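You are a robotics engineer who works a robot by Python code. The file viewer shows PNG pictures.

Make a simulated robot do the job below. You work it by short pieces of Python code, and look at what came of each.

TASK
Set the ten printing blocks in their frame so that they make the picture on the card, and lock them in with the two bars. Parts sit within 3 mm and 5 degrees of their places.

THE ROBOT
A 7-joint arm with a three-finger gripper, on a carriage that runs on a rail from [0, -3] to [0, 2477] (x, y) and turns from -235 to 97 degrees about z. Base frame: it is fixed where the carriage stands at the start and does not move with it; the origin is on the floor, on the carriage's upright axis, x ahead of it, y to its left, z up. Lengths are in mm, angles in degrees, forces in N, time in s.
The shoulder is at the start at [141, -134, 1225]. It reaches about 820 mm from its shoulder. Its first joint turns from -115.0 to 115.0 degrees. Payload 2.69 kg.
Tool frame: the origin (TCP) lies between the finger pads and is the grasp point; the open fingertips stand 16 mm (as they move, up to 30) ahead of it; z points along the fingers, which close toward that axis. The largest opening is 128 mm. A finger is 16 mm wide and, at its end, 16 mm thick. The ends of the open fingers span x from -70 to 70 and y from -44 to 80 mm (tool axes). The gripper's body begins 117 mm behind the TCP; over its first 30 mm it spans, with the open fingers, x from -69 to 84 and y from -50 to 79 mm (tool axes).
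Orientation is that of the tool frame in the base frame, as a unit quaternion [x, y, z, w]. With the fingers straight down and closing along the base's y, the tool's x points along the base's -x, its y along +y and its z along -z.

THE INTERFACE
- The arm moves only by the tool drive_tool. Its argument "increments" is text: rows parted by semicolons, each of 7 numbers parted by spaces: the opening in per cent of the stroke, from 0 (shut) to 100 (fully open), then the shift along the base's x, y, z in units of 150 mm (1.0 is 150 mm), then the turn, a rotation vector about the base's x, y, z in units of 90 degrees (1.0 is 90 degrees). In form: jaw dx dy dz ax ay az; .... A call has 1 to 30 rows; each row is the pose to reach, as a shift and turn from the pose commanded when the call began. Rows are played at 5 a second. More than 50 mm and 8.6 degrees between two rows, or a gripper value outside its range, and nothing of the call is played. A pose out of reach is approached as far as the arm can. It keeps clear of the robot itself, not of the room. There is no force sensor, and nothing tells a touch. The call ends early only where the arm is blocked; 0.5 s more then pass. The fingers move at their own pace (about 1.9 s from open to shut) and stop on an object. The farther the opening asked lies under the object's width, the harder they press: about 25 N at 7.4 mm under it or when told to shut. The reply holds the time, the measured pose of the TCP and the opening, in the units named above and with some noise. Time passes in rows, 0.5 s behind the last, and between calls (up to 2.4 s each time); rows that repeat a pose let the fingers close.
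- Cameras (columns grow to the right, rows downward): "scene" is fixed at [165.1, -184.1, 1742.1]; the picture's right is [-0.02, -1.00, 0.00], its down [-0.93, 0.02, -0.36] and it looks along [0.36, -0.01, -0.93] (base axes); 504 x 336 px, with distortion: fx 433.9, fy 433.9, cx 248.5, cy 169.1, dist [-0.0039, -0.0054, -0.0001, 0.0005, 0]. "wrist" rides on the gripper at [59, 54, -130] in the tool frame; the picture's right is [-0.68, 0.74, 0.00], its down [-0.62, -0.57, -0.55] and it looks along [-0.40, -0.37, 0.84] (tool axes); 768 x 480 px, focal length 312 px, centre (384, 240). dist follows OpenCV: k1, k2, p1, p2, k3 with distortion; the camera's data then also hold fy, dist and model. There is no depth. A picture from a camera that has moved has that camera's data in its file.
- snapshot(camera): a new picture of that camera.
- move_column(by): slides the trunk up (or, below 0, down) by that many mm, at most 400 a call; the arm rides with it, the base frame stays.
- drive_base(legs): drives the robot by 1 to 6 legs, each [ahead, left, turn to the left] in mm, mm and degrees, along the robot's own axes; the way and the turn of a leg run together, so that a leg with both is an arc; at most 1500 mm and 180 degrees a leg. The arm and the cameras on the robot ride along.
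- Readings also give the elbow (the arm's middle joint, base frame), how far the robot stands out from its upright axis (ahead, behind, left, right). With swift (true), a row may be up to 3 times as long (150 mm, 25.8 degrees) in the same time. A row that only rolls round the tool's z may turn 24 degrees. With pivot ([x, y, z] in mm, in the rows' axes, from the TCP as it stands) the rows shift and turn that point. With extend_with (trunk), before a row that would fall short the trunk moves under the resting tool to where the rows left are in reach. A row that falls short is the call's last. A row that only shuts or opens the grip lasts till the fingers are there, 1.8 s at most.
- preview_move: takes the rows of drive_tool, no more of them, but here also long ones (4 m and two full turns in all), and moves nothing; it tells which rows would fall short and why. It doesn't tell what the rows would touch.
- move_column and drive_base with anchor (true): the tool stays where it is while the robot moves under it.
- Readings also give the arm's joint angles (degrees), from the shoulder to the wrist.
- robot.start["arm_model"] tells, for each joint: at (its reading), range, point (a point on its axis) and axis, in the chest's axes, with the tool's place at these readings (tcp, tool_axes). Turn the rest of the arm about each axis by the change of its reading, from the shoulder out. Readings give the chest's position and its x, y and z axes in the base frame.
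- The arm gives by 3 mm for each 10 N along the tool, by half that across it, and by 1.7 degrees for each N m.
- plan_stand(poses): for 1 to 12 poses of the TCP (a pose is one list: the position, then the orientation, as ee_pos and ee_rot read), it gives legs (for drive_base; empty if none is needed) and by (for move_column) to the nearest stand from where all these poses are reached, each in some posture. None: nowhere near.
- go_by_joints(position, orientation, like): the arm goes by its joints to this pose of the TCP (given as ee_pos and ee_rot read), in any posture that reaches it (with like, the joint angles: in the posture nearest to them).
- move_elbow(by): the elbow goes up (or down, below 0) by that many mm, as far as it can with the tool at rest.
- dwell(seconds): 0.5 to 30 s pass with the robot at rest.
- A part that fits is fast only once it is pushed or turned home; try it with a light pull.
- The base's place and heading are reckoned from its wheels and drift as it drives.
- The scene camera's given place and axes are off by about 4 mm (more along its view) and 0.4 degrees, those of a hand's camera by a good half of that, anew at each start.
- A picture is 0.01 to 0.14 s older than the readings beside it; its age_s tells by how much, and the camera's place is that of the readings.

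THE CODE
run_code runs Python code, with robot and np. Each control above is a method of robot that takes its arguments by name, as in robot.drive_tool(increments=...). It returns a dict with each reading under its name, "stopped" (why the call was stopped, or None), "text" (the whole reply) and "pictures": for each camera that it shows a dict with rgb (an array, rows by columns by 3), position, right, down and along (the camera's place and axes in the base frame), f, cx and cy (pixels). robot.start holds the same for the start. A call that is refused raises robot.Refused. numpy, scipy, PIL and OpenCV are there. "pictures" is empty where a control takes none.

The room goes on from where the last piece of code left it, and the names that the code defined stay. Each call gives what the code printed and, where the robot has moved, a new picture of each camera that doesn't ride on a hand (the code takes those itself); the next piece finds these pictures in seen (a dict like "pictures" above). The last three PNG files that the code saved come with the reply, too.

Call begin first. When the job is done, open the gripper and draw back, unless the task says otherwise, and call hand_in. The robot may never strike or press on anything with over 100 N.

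Request:
begin()

```text
The code runs in /workdir/runs/start0.
time_s: 0.0
ee_pos: [155.8, -439.6, 1041.2]
ee_rot: [0.0, 1.0, 0.0, 0.001]
finger_gap: 128.0
joint angles: [59.0, 28.1, 23.2, 122.6, -10.3, 39.6, -97.2]
elbow: [146.3, -281.1, 1494.7]
trunk travel left (down, up): [-862.0, 128.0]
robot x, y, heading: [-1.0, -0.6, 0.0]
stands out: [236.0, 218.0, 2687.0, 491.0]
chest position: [0.4, -0.7, 1244.5]
chest axes: [[1.0, 0.0, 0.0], [0.0, 1.0, 0.0], [0.0, 0.0, 1.0]]
at 0 s; pictures: scene
```

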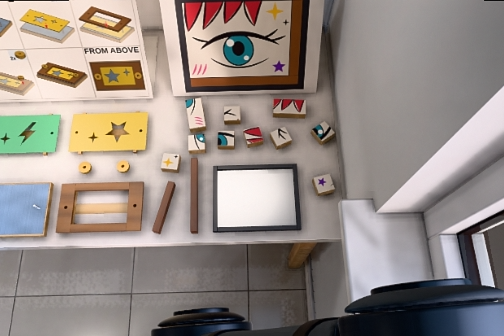

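```python
import numpy as np, cv2
from PIL import Image
s=robot.start
for k,v in s.items():
    if k!='pictures': print(k,v)
for k,v in s['pictures'].items():
    print(k,{a:b for a,b in v.items() if a!='rgb'})
im=s['pictures']['scene']['rgb']
Image.fromarray(im).resize((1512,1008),Image.LANCZOS).save('s0.png')
r=robot.snapshot(camera='wrist')
print(r['text'])
w=r['pictures']['wrist']
print({a:b for a,b in w.items() if a!='rgb'})
Image.fromarray(w['rgb']).save('w0.png')
```

```text
stopped None
text time_s: 0.0
ee_pos: [155.8, -439.6, 1041.2]
ee_rot: [0.0, 1.0, 0.0, 0.001]
finger_gap: 128.0
joint angles: [59.0, 28.1, 23.2, 122.6, -10.3, 39.6, -97.2]
elbow: [146.3, -281.1, 1494.7]
trunk travel left (down, up): [-862.0, 128.0]
robot x, y, heading: [-1.0, -0.6, 0.0]
stands out: [236.0, 218.0, 2687.0, 491.0]
chest position: [0.4, -0.7, 1244.5]
chest axes: [[1.0, 0.0, 0.0], [0.0, 1.0, 0.0], [0.0, 0.0, 1.0]]
time_s 0.0
ee_pos [155.8, -439.6, 1041.2]
ee_rot [0.0, 1.0, 0.0, 0.001]
finger_gap 128.0
joint angles [59.0, 28.1, 23.2, 122.6, -10.3, 39.6, -97.2]
elbow [146.3, -281.1, 1494.7]
trunk travel left (down, up) [-862.0, 128.0]
robot x, y, heading [-1.0, -0.6, 0.0]
stands out [236.0, 218.0, 2687.0, 491.0]
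chest position [0.4, -0.7, 1244.5]
chest axes [[1.0, 0.0, 0.0], [0.0, 1.0, 0.0], [0.0, 0.0, 1.0]]
arm_model {'at': [59.01, 28.1, 23.23, 122.63, -10.28, 39.61, -97.23], 'range': [[-112.0, 112.0], [-135.0, 135.0], [-18.0, 155.0], [2.0, 147.0], [-164.0, 164.0], [-164.0, 164.0], [-172.0, 172.0]], 'point': [[60.0, 0.0, -100.0], [140.8, -134.6, -20.0], [140.8, -134.6, 0.0], [148.2, -280.0, 250.1], [151.7, -350.8, 208.0], [156.2, -439.6, 76.8], [156.2, -439.7, 6.8]], 'axis': [[0.0, 0.0, -1.0], [0.0, 0.0, -1.0], [0.9987, 0.0504, 0.0], [0.9987, 0.0504, 0.0], [0.0283, -0.5605, -0.8277], [0.8587, -0.1097, -0.5007], [-0.0007, -0.0003, -1.0]], 'slides': [False, False, False, False, False, False, False], 'tcp': [156.0, -439.7, -203.2], 'tool_axes': [[-1.0, 0.0005, 0.0007], [0.0005, 1.0, -0.0003], [-0.0007, -0.0003, -1.0]]}
scene {'position': array([ 165.1, -184.1, 1742.1]), 'right': array([-0.0191, -0.9998,  0.    ]), 'down': array([-0.9335,  0.0178, -0.3581]), 'along': array([ 0.358 , -0.0068, -0.9337]), 'f': 433.9, 'cx': 248.5, 'cy': 169.1, 'fy': 433.9, 'dist': array([-0.0039, -0.0054, -0.0001,  0.0005,  0.    ]), 'model': 'radial', 'age_s': 0.054}
wrist {'position': array([  96.2, -384.1, 1172.9]), 'right': array([ 0.6781,  0.735 , -0.0017]), 'down': array([ 0.6149, -0.566 ,  0.5491]), 'along': array([ 0.4027, -0.3733, -0.8357]), 'f': 311.8, 'cx': 384.0, 'cy': 240.0, 'age_s': 0.041}
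taken
{'position': array([  96.2, -384.1, 1172.9]), 'right': array([ 0.6781,  0.735 , -0.0017]), 'down': array([ 0.6149, -0.566 ,  0.5491]), 'along': array([ 0.4027, -0.3733, -0.8357]), 'f': 311.8, 'cx': 384.0, 'cy': 240.0, 'age_s': 0.041}
at 0 s; pictures: s0.png, w0.png
```

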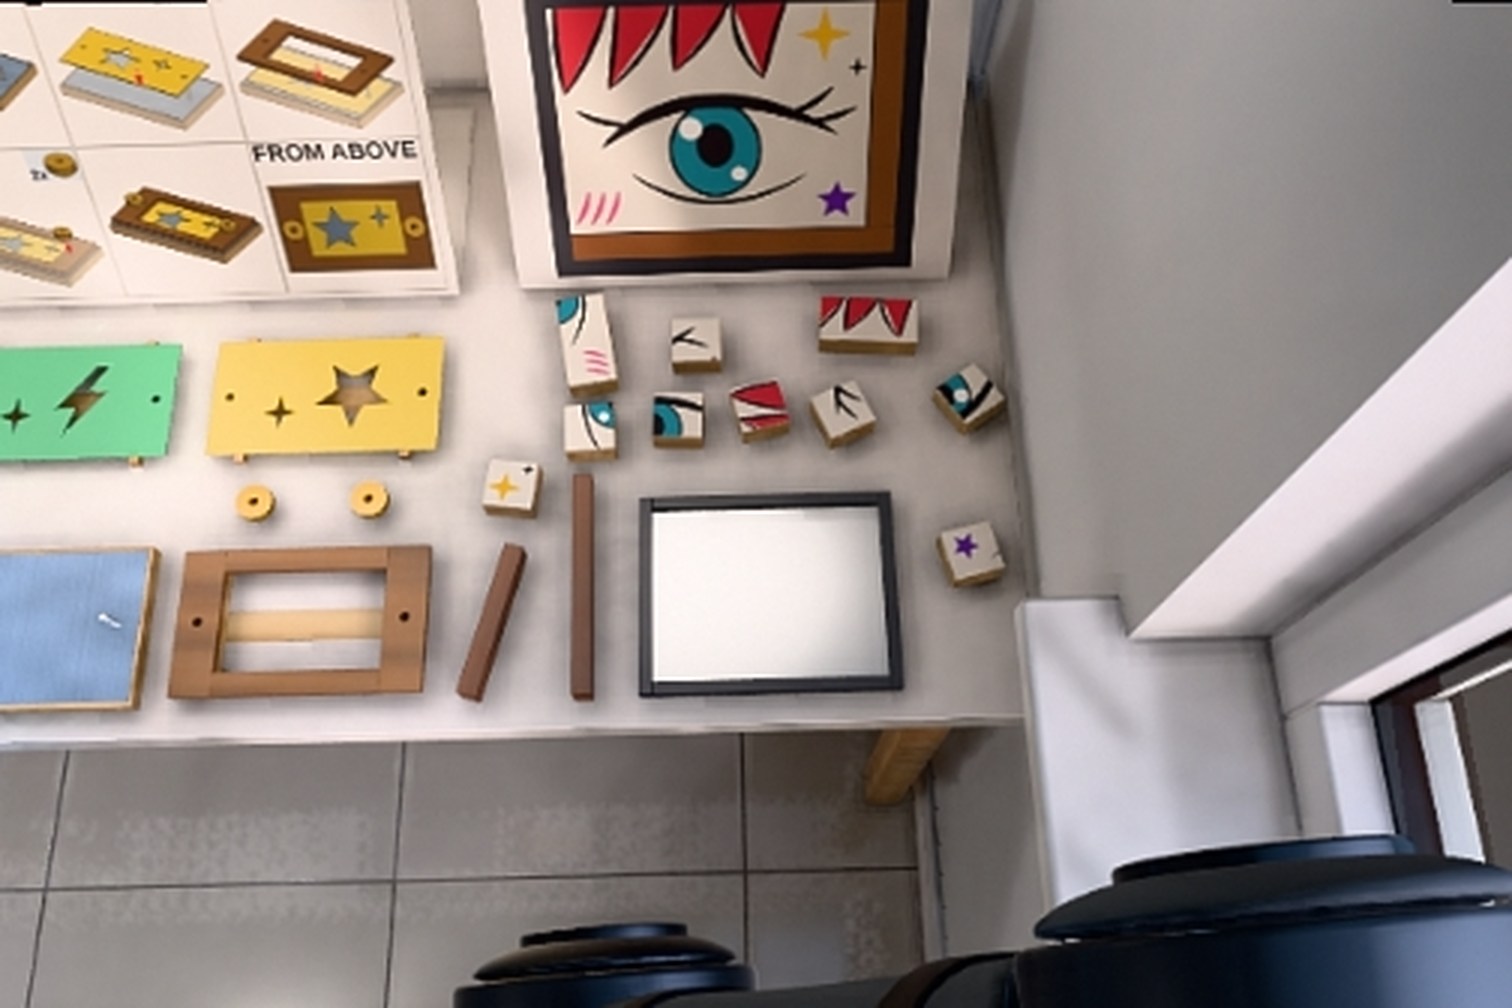

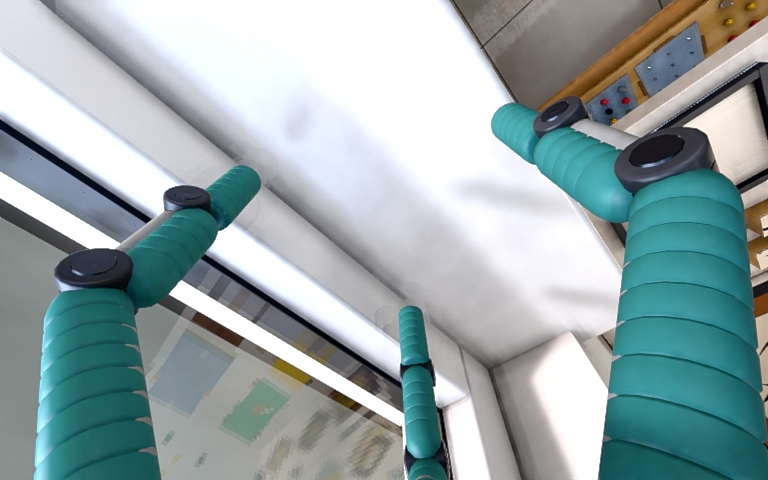

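```python
import time
from scipy.spatial.transform import Rotation as Rot, Slerp
ST={'p':np.array(s['ee_pos'],float),'R':Rot.from_quat(s['ee_rot']),'jaw':100.0}
R0=Rot.from_quat([0,1,0,0])
def Rz(a): return Rot.from_euler('z',a,degrees=True)
def mkrows(wps,step=40,astep=7.5):
    # wps: list of (p,R,jaw[,step]); rows relative to ST
    rows=[]; p0=ST['p'];Rr=ST['R']; pp=p0;RR=Rr
    for w in wps:
        p,R,j=w[:3]; st=w[3] if len(w)>3 else step
        p=np.array(p,float)
        d=np.linalg.norm(p-pp); rv=(R*RR.inv()).as_rotvec(); a=np.degrees(np.linalg.norm(rv))
        n=max(1,int(np.ceil(max(d/st,a/astep)-1e-9)))
        for i in range(1,n+1):
            f=i/n
            rows.append((pp+(p-pp)*f, Rot.from_rotvec(rv*f)*RR, j))
        pp=p;RR=R
    return rows
def rowtext(rows):
    out=[]
    for p,R,j in rows:
        d=(p-ST['p'])/150; rv=np.degrees((R*ST['R'].inv()).as_rotvec())/90
        out.append(' '.join(['%.3f'%j]+['%.5f'%x for x in d]+['%.5f'%x for x in rv]))
    return '; '.join(out)
def preview(wps):
    rows=[(np.array(w[0],float),w[1],w[2]) for w in wps]
    return robot.preview_move(increments=rowtext(rows))['text']
print(preview([([200,-250,1100],R0,100),([400,-200,1100],R0,100)]))
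print([m for m in dir(robot) if not m.startswith('_')])
```

```text
every row is in reach
['Refused', 'start']
at 0 s; pictures: scene
```

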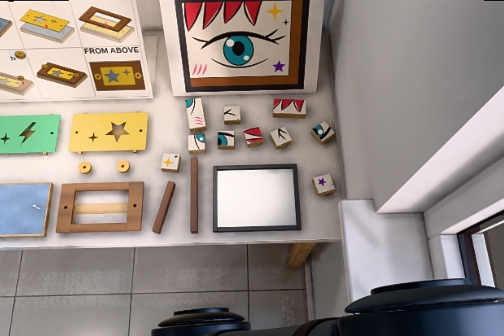

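```python
LOG=[]
def go(wps,step=40,astep=7.5,quiet=False):
    rows=mkrows(wps,step,astep)
    r=None
    while rows:
        part=rows[:30]; rows=rows[30:]
        r=robot.drive_tool(increments=rowtext(part))
        ST['p'],ST['R'],ST['jaw']=part[-1][0].copy(),part[-1][1],part[-1][2]
        LOG.append(r['text'])
        if r['stopped']:
            print('STOPPED',r['stopped']); print(r['text'])
            ST['p']=np.array(r['ee_pos'],float); ST['R']=Rot.from_quat(r['ee_rot'])
            raise RuntimeError('stopped')
    e=np.array(r['ee_pos'])-ST['p']; er=np.degrees((Rot.from_quat(r['ee_rot'])*ST['R'].inv()).as_rotvec())
    if not quiet: print('t',r['time_s'],'pos',r['ee_pos'],'err',e.round(1),'rerr',er.round(2),'gap',r['finger_gap'],'J',r['joint angles'])
    ST['last']=r
    return r
PIC={}
def snap(name,cam='wrist',save=True,scale=1):
    r=robot.snapshot(camera=cam); w=dict(r['pictures'][cam]); 
    for k in ('ee_pos','ee_rot','finger_gap'):
        w[k]=r.get(k, ST['last'][k])
    PIC[name]=w
    if save:
        im=Image.fromarray(w['rgb'])
        if scale!=1: im=im.resize((int(im.width*scale),int(im.height*scale)),Image.LANCZOS)
        im.save(name+'.png')
    return w
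r=go([([200,-250,1100],R0,100),([400,-150,1100],R0,100)])
print(r['text'])
w=snap('w1',scale=2)
print(robot.snapshot(camera='wrist').keys())
```

```text
t 3.0 pos [399.8, -149.7, 1099.8] err [-0.2  0.3 -0.2] rerr [ 0.    0.   -0.11] gap 128.0 J [-12.0, 56.0, 8.1, 128.7, -13.5, 50.5, -57.0]
time_s: 3.0
ee_pos: [399.8, -149.7, 1099.8]
ee_rot: [0.001, 1.0, 0.0, 0.0]
finger_gap: 128.0
joint angles: [-12.0, 56.0, 8.1, 128.7, -13.5, 50.5, -57.0]
elbow: [269.8, -18.5, 1526.6]
joints allow a turn about the tool's z of: [230.0, -120.0]
trunk travel left (down, up): [-862.0, 128.0]
robot x, y, heading: [-1.0, -0.6, 0.0]
stands out: [480.0, 219.0, 2687.0, 219.0]
chest position: [-0.1, -1.1, 1244.6]
chest axes: [[1.0, 0.0, 0.0004], [0.0, 1.0, 0.0004], [-0.0004, -0.0004, 1.0]]
dict_keys(['stopped', 'text', 'taken', 'pictures'])
at 3 s; pictures: scene, w1.png
```

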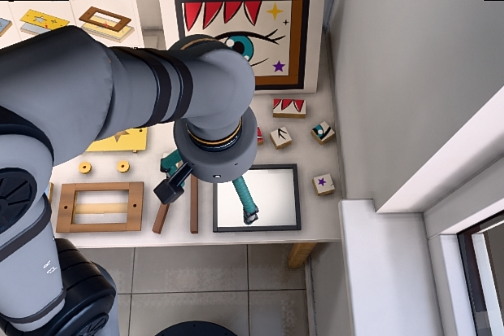

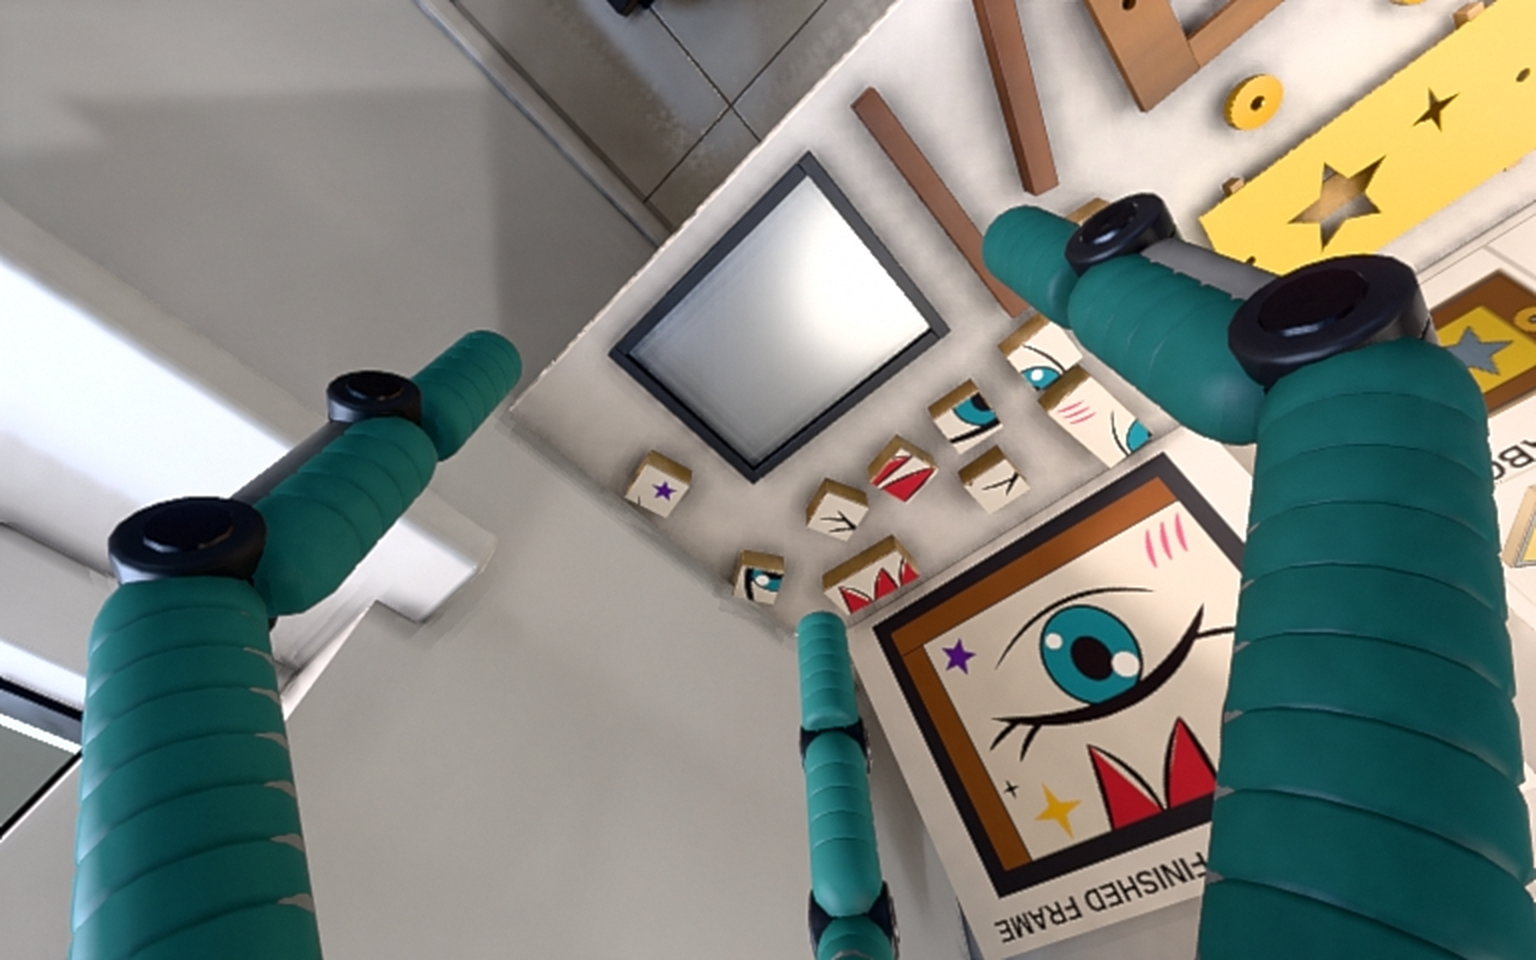

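```python
PIC['s0']=dict(s['pictures']['scene'])
def ray(w,u,v):
    x=(u-w['cx'])/w['f']; y=(v-w['cy'])/w.get('fy',w['f'])
    d=w['along']+x*w['right']+y*w['down']
    return np.array(w['position'],float), d/np.linalg.norm(d)
def tri(obs):
    A=np.zeros((3,3));b=np.zeros(3);rs=[]
    for n,u,v in obs:
        o,d=ray(PIC[n],u,v); M=np.eye(3)-np.outer(d,d); A+=M;b+=M@o; rs.append((o,M))
    p=np.linalg.solve(A,b)
    return p.round(1),[round(float(np.linalg.norm(M@(p-o))),1) for o,M in rs]
def onz(w,u,v,z):
    o,d=ray(w,u,v); return o+d*(z-o[2])/d[2]
for a,b in [((640,696),(808,151)),((640,498),(950,331)),((890,491),(753,485)),((904,688),(608,354)),((965,546),(664,491))]:
    print(tri([('s0',a[0]/3-.33,a[1]/3-.33),('w1',b[0]/2-.25,b[1]/2-.25)]))
print(PIC['w1']['position'])
```

```text
(array([ 391.3, -104.8,  747.3]), [1.3, 1.3])
(array([ 550. , -104.6,  772. ]), [2.7, 2.7])
(array([ 548.1, -305.4,  779.6]), [1.3, 1.3])
(array([ 388.8, -307.7,  772.3]), [0.0, 0.0])
(array([ 496.3, -359.5,  791.1]), [1.0, 1.0])
[ 339.6  -93.1 1229.1]
at 3 s; pictures: none, as the robot has not moved
```

```python
def RY(a): return Rz(a)*R0
go([([450,-200,950],RY(43),100)]); snap('a1',scale=2)
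go([([600,-200,950],RY(43),100)]); snap('a2',scale=2)
go([([560,-50,950],RY(43),100)]); snap('a3',scale=2)
```

```text
t 4.9 pos [449.7, -200.2, 949.0] err [-0.3 -0.2 -1. ] rerr [-0.19  0.17  0.07] gap 128.0 J [-7.8, 50.9, 41.0, 120.2, -6.0, 21.9, -91.3]
t 6.1 pos [601.4, -199.8, 949.8] err [ 1.4  0.2 -0.2] rerr [-0.06  0.47 -0.08] gap 128.0 J [-1.2, 29.0, 55.0, 83.3, -13.2, 49.0, -83.3]
t 7.4 pos [560.1, -49.9, 950.8] err [0.1 0.1 0.8] rerr [-0.36 -0.02 -0.04] gap 128.0 J [-21.7, 38.6, 45.9, 106.4, -8.7, 32.0, -67.6]
at 7 s; pictures: scene, a1.png, a2.png, a3.png
```

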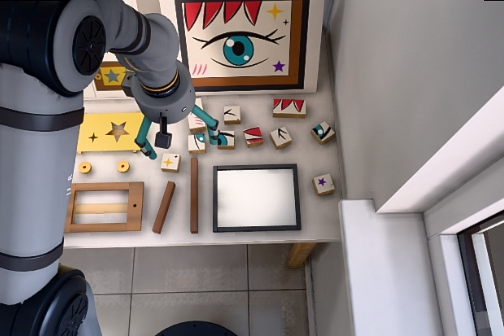

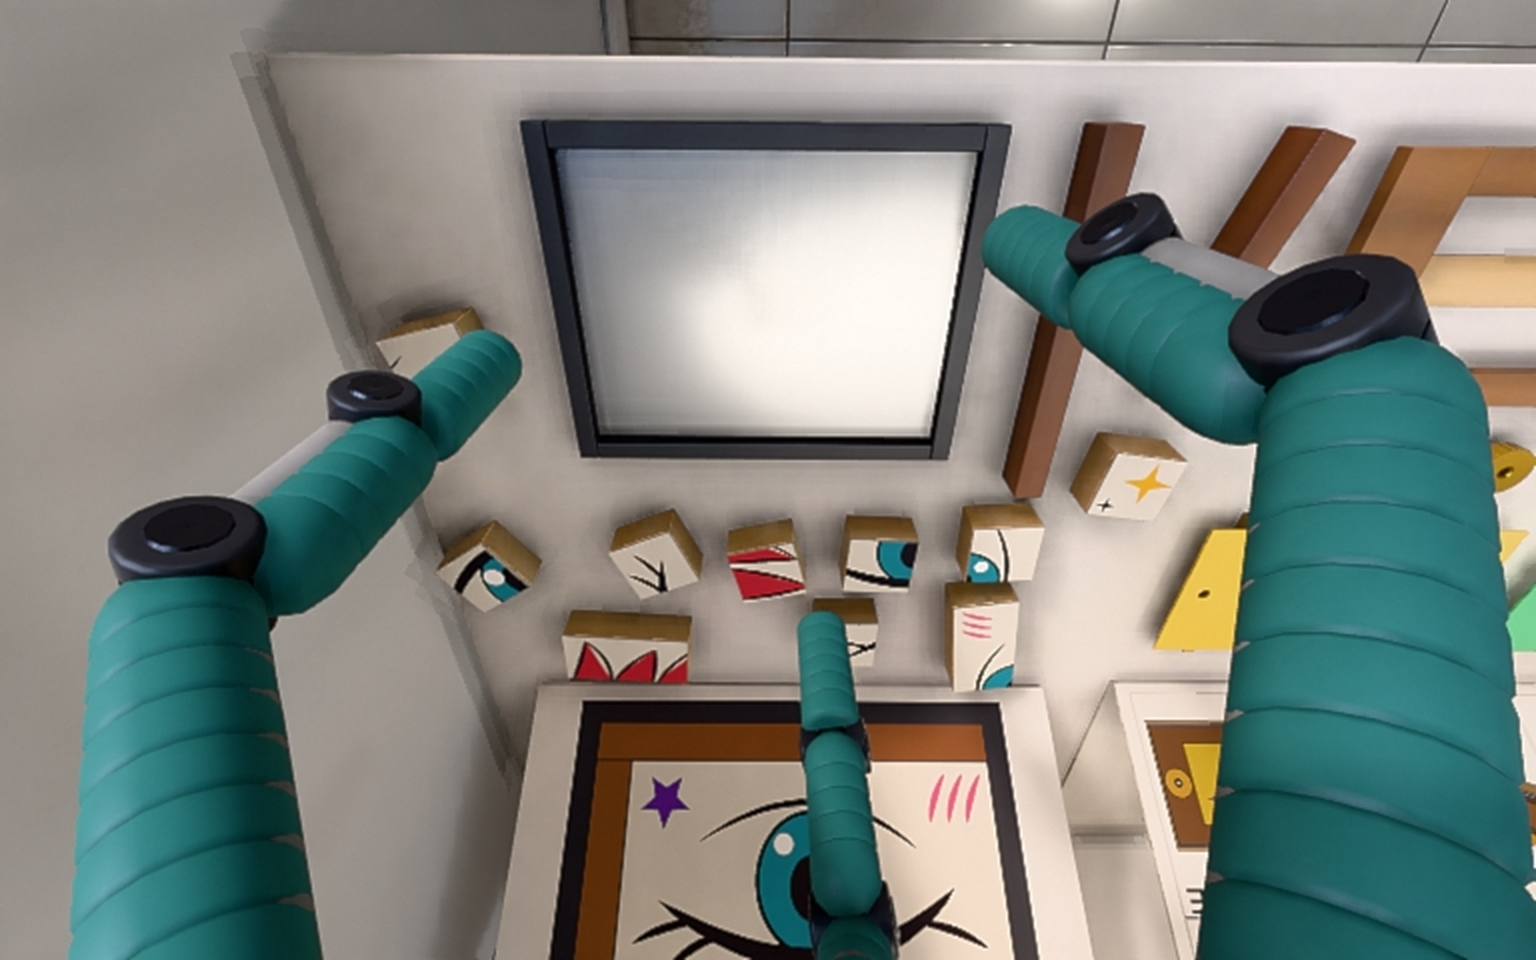

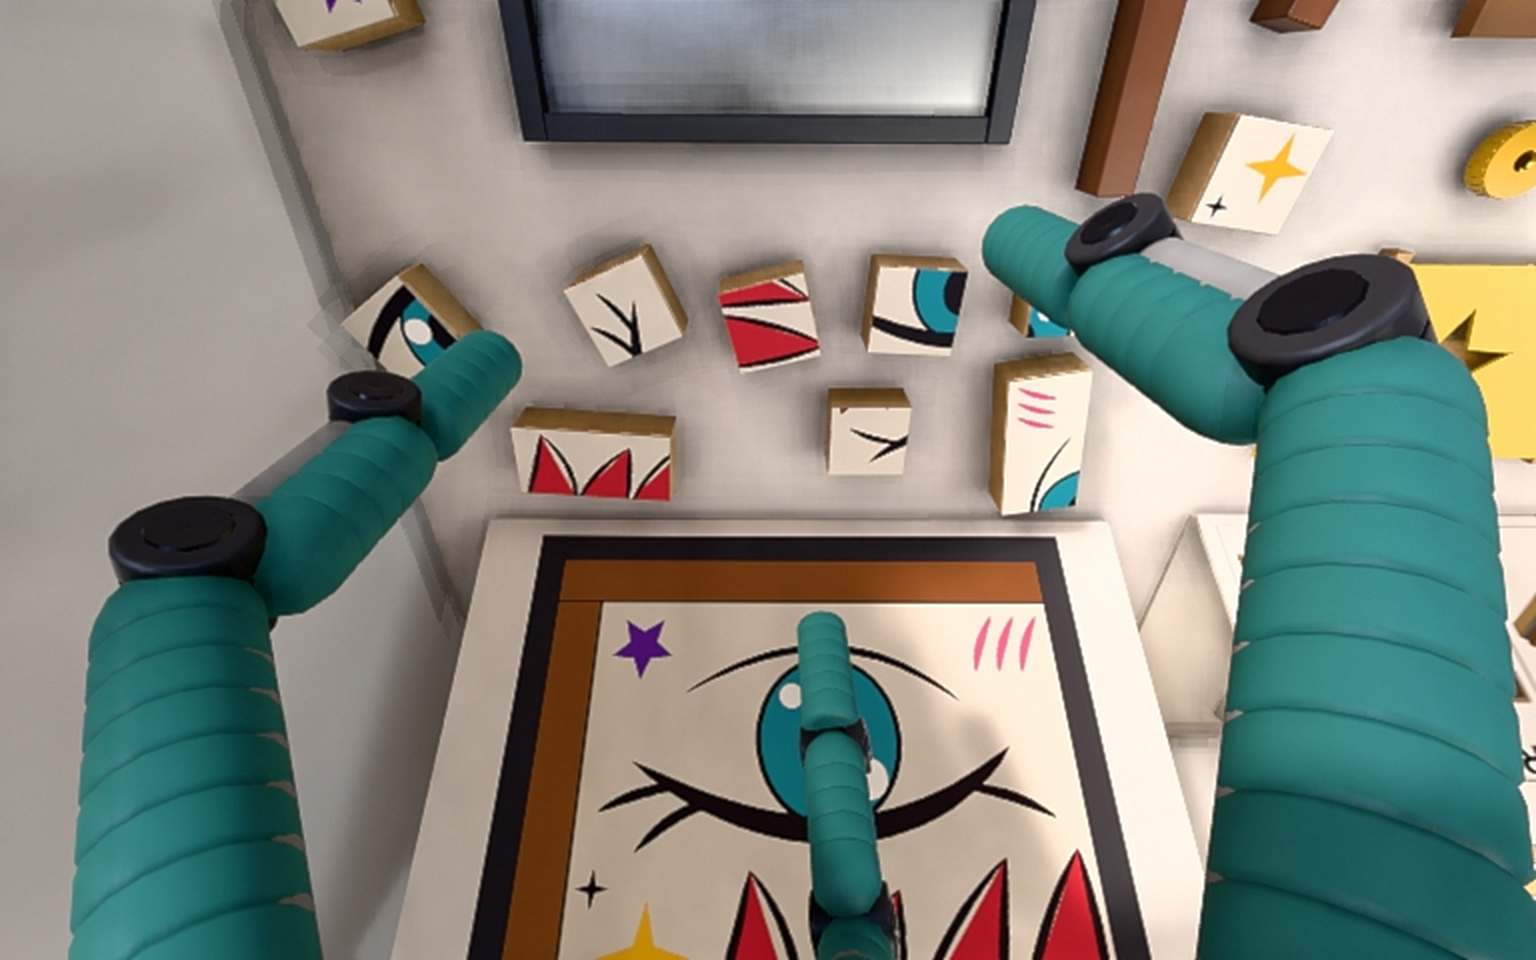

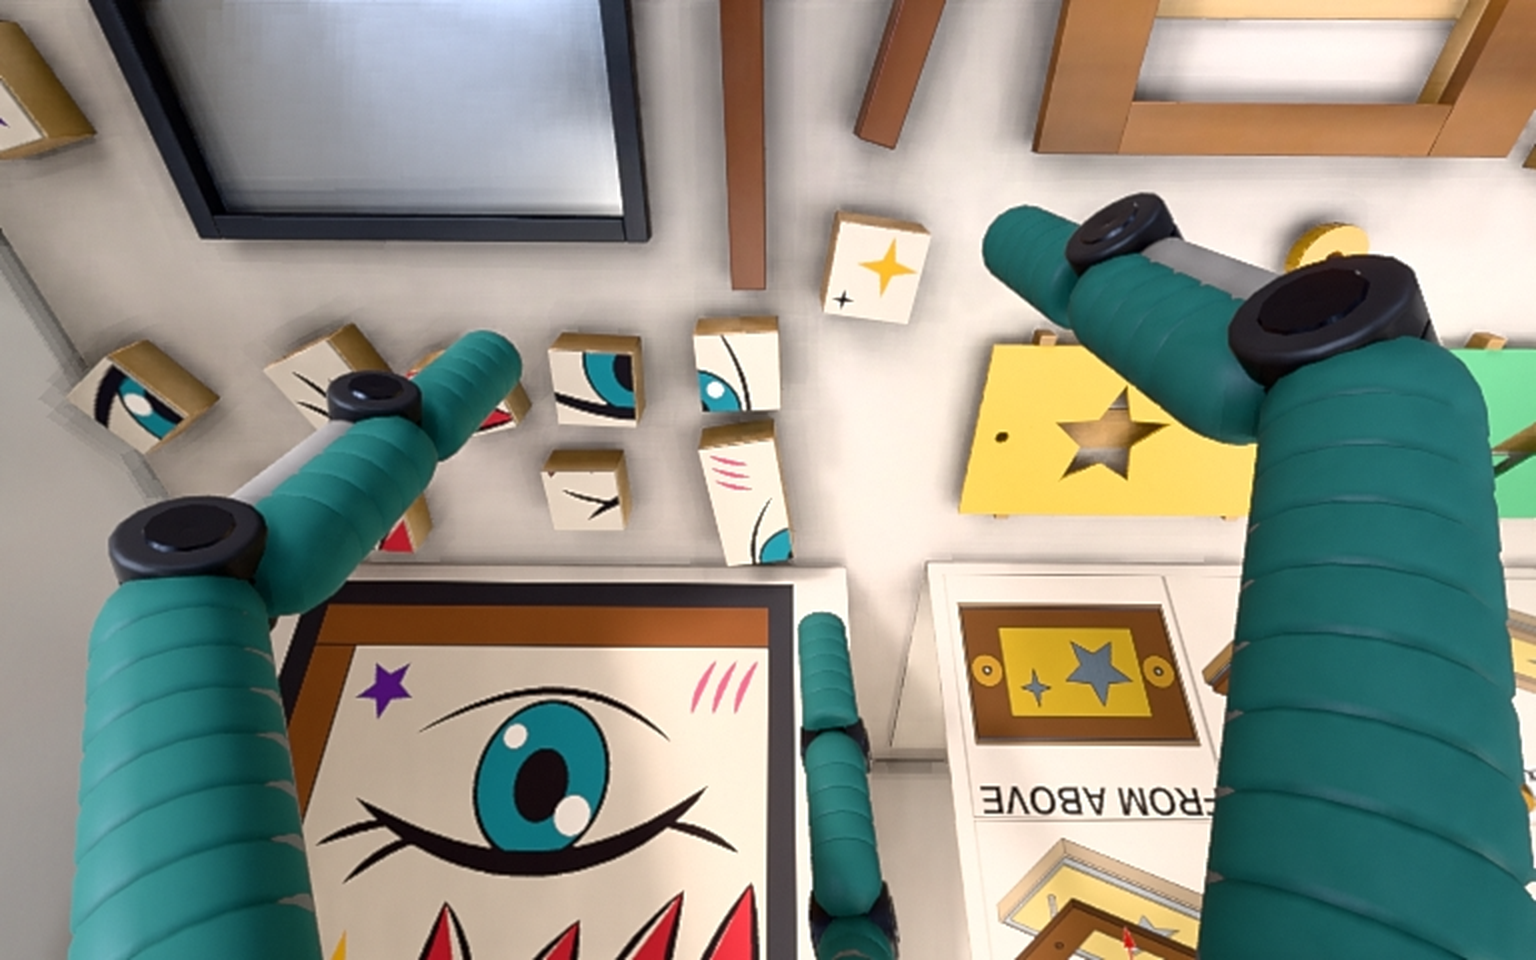

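```python
go([([560,-180,1080],RY(43),100)]); snap('a4',scale=2)
go([([560,-200,930],RY(-20),100)]); snap('a5',save=False)
go([([540,-220,930],RY(-47),100)]); snap('a6',scale=2)
go([([560,-200,930],RY(-100),100)]); snap('a7',save=False)
go([([520,-180,930],RY(-137),100)]); snap('a8',scale=2)
```

```text
t 8.9 pos [559.7, -180.7, 1081.1] err [-0.3 -0.7  1.1] rerr [0.06 0.15 0.07] gap 128.0 J [-3.4, 32.3, 32.4, 93.7, -17.2, 63.3, -89.0]
t 11.2 pos [559.6, -201.2, 929.7] err [-0.4 -1.2 -0.3] rerr [ 0.25  0.07 -0.39] gap 128.0 J [-11.0, 44.9, 55.0, 90.2, -10.1, 40.6, -24.3]
t 12.3 pos [540.6, -219.4, 929.1] err [ 0.6  0.6 -0.9] rerr [ 0.06 -0.15 -0.29] gap 128.0 J [-16.3, 55.2, 56.7, 88.2, -10.2, 40.7, -2.3]
t 14.4 pos [560.7, -200.3, 930.0] err [ 0.7 -0.3  0. ] rerr [ 0.25  0.06 -0.14] gap 128.0 J [-21.3, 57.4, 59.3, 81.7, -11.6, 45.6, 51.9]
t 15.7 pos [519.1, -179.6, 929.4] err [-0.9  0.4 -0.6] rerr [ 0.23 -0.28 -0.08] gap 128.0 J [-30.9, 69.9, 56.0, 90.1, -9.4, 39.3, 87.3]
at 16 s; pictures: scene, a4.png, a6.png, a8.png
```

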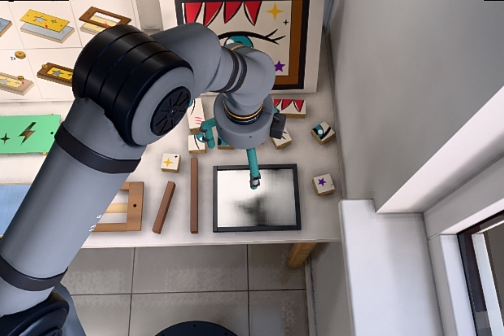

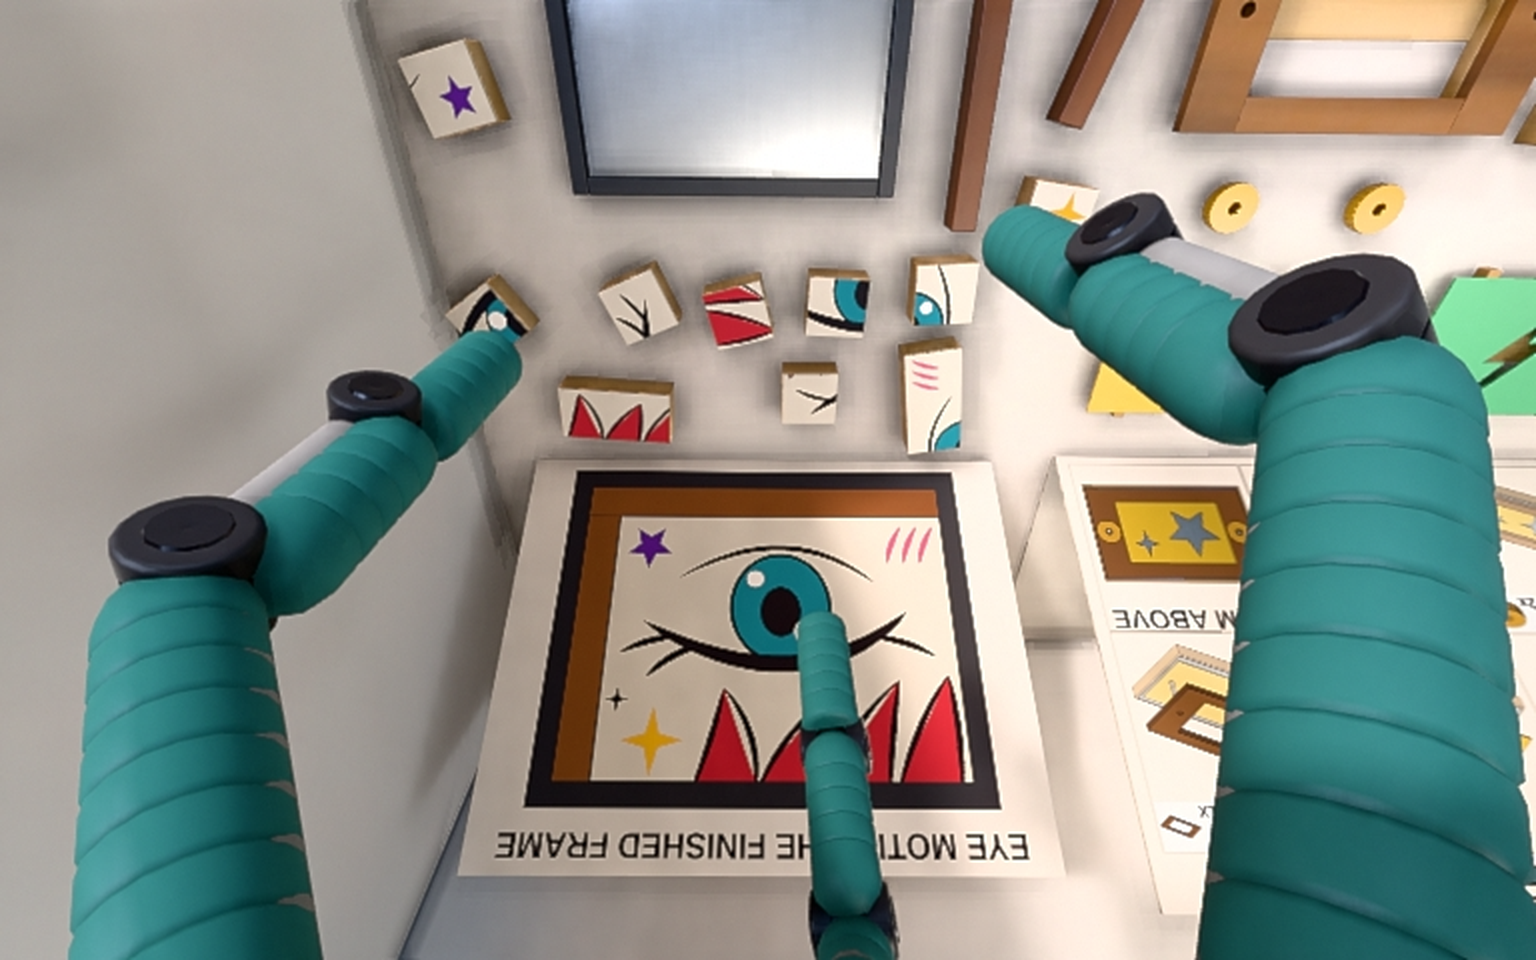

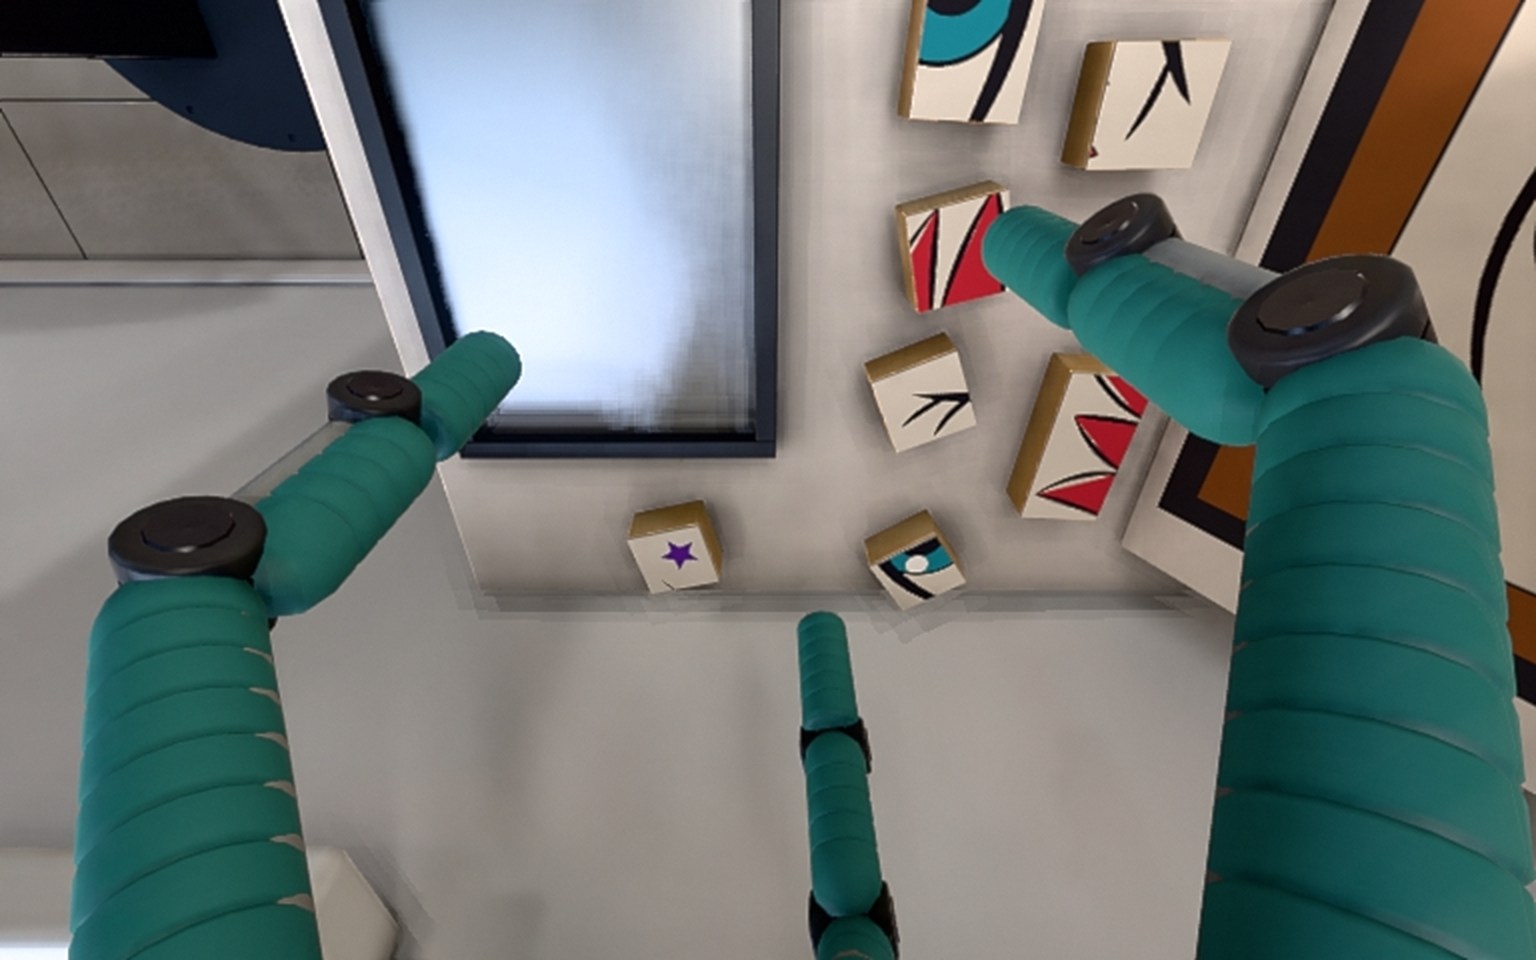

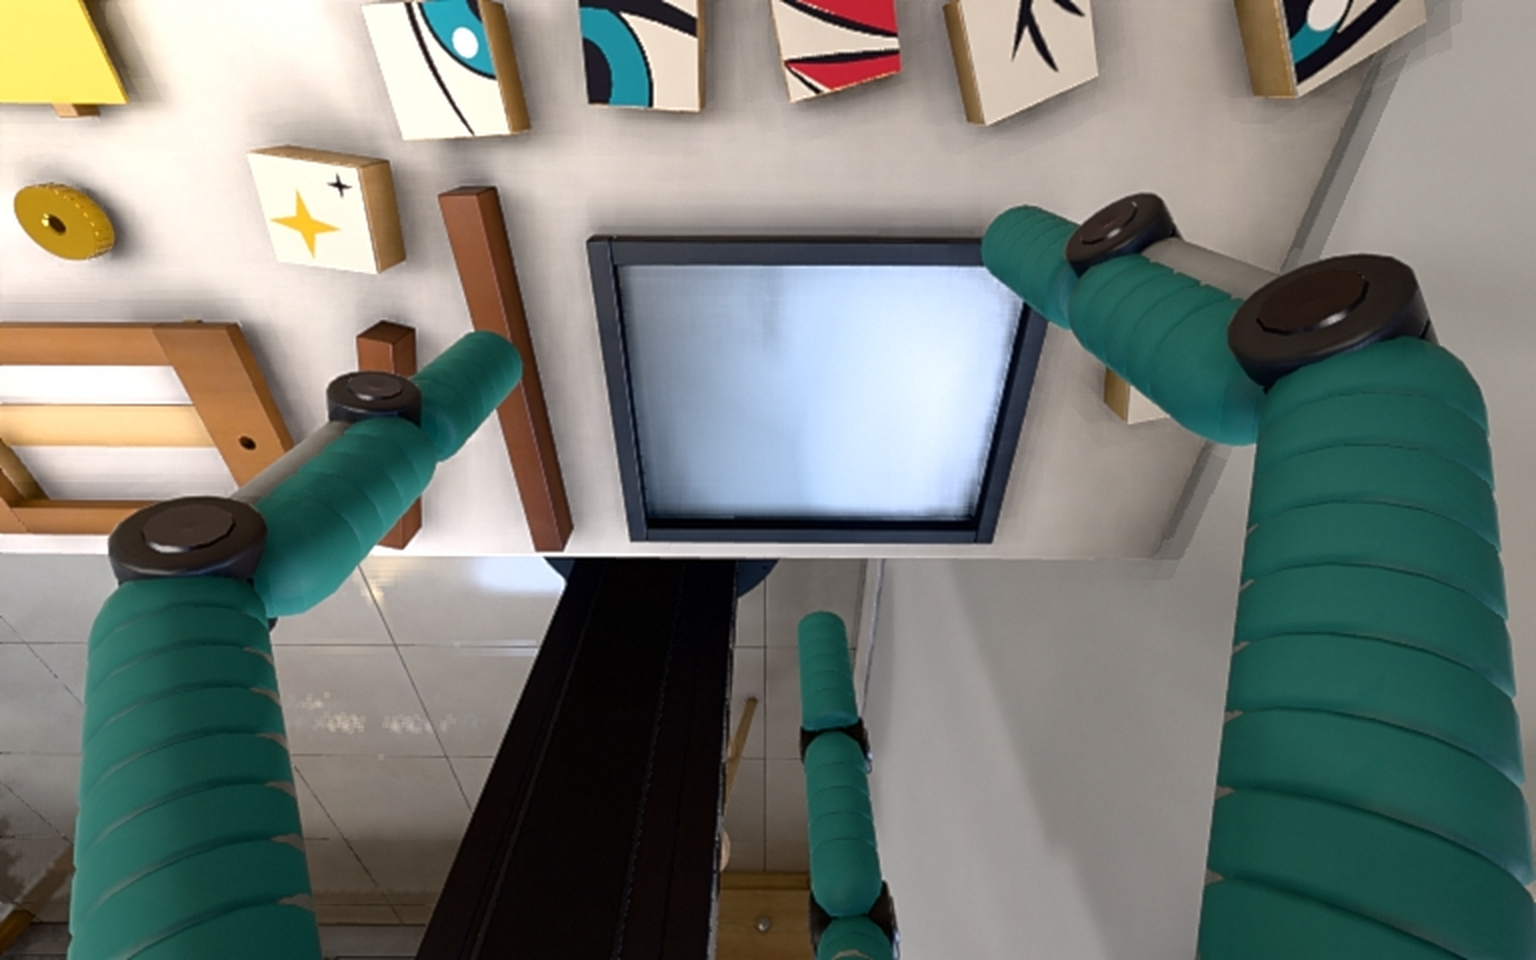

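```python
go([([620,-200,930],RY(-137),100)]); snap('a9',save=False)
go([([560,-150,930],RY(-180),100)]); snap('a10',save=False)
go([([560,-150,930],RY(-90),100),([540,-150,880],RY(0),100)]); snap('a11',save=False)
go([([560,-150,880],RY(43),100)]); snap('a12',save=False)
go([([560,-150,900],RY(100),100)]); snap('a13',save=False)
go([([480,-120,900],RY(43),100)]); snap('a14',save=False)
def h(u,v): return (u/2-.25,v/2-.25)
print('ystar',tri([('a1',*h(1147,484)),('a2',*h(1277,168)),('a3',*h(887,268)),('a8',*h(304,225))]))
print('pstar',tri([('a4',*h(457,97)),('a6',*h(680,554)),('w1',*h(664,491))]))
print('hl',tri([('a1',*h(982,567)),('a3',*h(715,390)),('a8',*h(464,42))]))
print('frame FL',tri([('a1',*h(948,460)),('a2',*h(1010,144)),('a3',*h(650,241)),('a4',*h(893,197)),('a8',*h(587,240))]))
print('frame FR',tri([('a1',*h(581,457)),('a2',*h(523,140)),('a3',*h(199,237)),('a4',*h(574,194)),('a6',*h(776,457))]))
```

```text
t 16.8 pos [621.3, -198.8, 929.3] err [ 1.3  1.2 -0.7] rerr [0.32 0.13 0.18] gap 128.0 J [-15.2, 45.8, 66.3, 64.5, -15.2, 57.9, 90.6]
t 18.3 pos [559.7, -149.9, 931.3] err [-0.3  0.1  1.3] rerr [-0.11 -0.46 -0.23] gap 128.0 J [-36.6, 69.8, 60.0, 79.5, -11.9, 46.5, 134.8]
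t 23.6 pos [540.0, -149.8, 878.7] err [ 0.   0.2 -1.3] rerr [-0.11  0.11  0.11] gap 128.0 J [-20.3, 51.8, 60.7, 96.4, -7.1, 26.5, -38.0]
t 25.2 pos [559.8, -150.4, 880.8] err [-0.2 -0.4  0.8] rerr [-0.3   0.13  0.18] gap 128.0 J [-14.2, 42.4, 60.3, 95.1, -8.1, 28.5, -77.7]
t 27.2 pos [561.4, -149.5, 899.5] err [ 1.4  0.5 -0.5] rerr [-0.13 -0.34  0.23] gap 128.0 J [-5.9, 31.6, 55.5, 101.1, -7.0, 26.8, -132.5]
t 29.3 pos [479.2, -120.3, 901.5] err [-0.8 -0.3  1.5] rerr [-0.28 -0.23 -0.29] gap 128.0 J [-20.1, 52.6, 49.5, 118.9, -3.9, 13.1, -77.9]
ystar (array([549.6,   0. , 809.4]), [0.1, 0.4, 0.5, 0.4])
pstar (array([ 492.6, -351.9,  806.2]), [1.0, 2.1, 1.2])
hl (array([607.4, -75.6, 808.7]), [0.7, 0.5, 0.5])
frame FL (array([ 542.5, -102.6,  797.2]), [0.5, 0.6, 0.6, 0.9, 1.6])
frame FR (array([ 542.5, -297.7,  798.3]), [0.4, 0.2, 0.8, 1.1, 1.9])
at 29 s; pictures: scene
```

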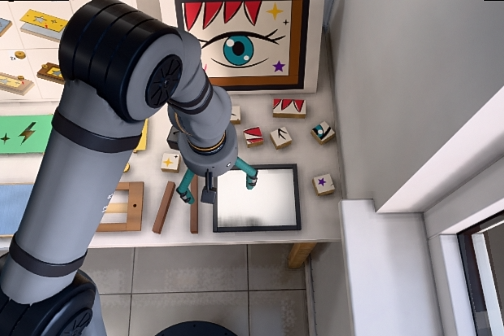

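```python
CAL={'dr':np.zeros(3),'dt':np.zeros(3),'f':1.0}
def camof(w,cal=None):
    cal=cal or CAL
    Rc=np.stack([w['right'],w['down'],w['along']],1).astype(float)
    U,_,Vt=np.linalg.svd(Rc); Rc=U@Vt
    p=np.array(w['position'],float)
    if 'dist' in w: return p,Rc,w['f']
    return p+Rc@cal['dt'], Rc@Rot.from_rotvec(cal['dr']).as_matrix(), w['f']*cal['f']
def proj(w,P,cal=None):
    p,Rc,f=camof(w,cal); q=(np.asarray(P,float)-p)@Rc
    z=np.where(q[...,2]>1,q[...,2],1e-6)
    return np.stack([w['cx']+f*q[...,0]/z, w['cy']+f*q[...,1]/z],-1)
def ray(w,u,v,cal=None):
    p,Rc,f=camof(w,cal); d=Rc@np.array([(u-w['cx'])/f,(v-w['cy'])/f,1]); return p,d/np.linalg.norm(d)
def ortho(w,z,x0,x1,y0,y1,sc=3,img=None):
    # picture: up=+x, left=+y
    xs=x1-(np.arange(int((x1-x0)*sc))+.5)/sc; ys=y1-(np.arange(int((y1-y0)*sc))+.5)/sc
    X,Y=np.meshgrid(xs,ys,indexing='ij'); uv=proj(w,np.stack([X,Y,np.full_like(X,z)],-1)).astype(np.float32)
    return cv2.remap(w['rgb'] if img is None else img,uv[...,0],uv[...,1],cv2.INTER_CUBIC)
def grid(im,x0,x1,y0,y1,sc,st=20):
    im=im.copy()
    for x in range(int(np.ceil(x0/st))*st,int(x1)+1,st):
        r=int(round((x1-x)*sc-.5)); cv2.line(im,(0,r),(12,r),(0,160,0),1); cv2.putText(im,str(x),(14,r+4),0,.4,(0,120,0),1)
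        for y in range(int(np.ceil(y0/st))*st,int(y1)+1,st):
            c=int(round((y1-y)*sc-.5)); cv2.drawMarker(im,(c,r),(0,200,0),cv2.MARKER_CROSS,5,1)
    for y in range(int(np.ceil(y0/st))*st,int(y1)+1,st):
        c=int(round((y1-y)*sc-.5)); cv2.putText(im,str(y),(c-16,12),0,.4,(0,120,0),1)
    return im
B=(360,760,-420,80)
for n in ['a4','a2','a9']:
    Image.fromarray(grid(ortho(PIC[n],809,*B),*B,3)).save('o_'+n+'.png')
```

```text
at 29 s; pictures: o_a4.png, o_a2.png, o_a9.png
```

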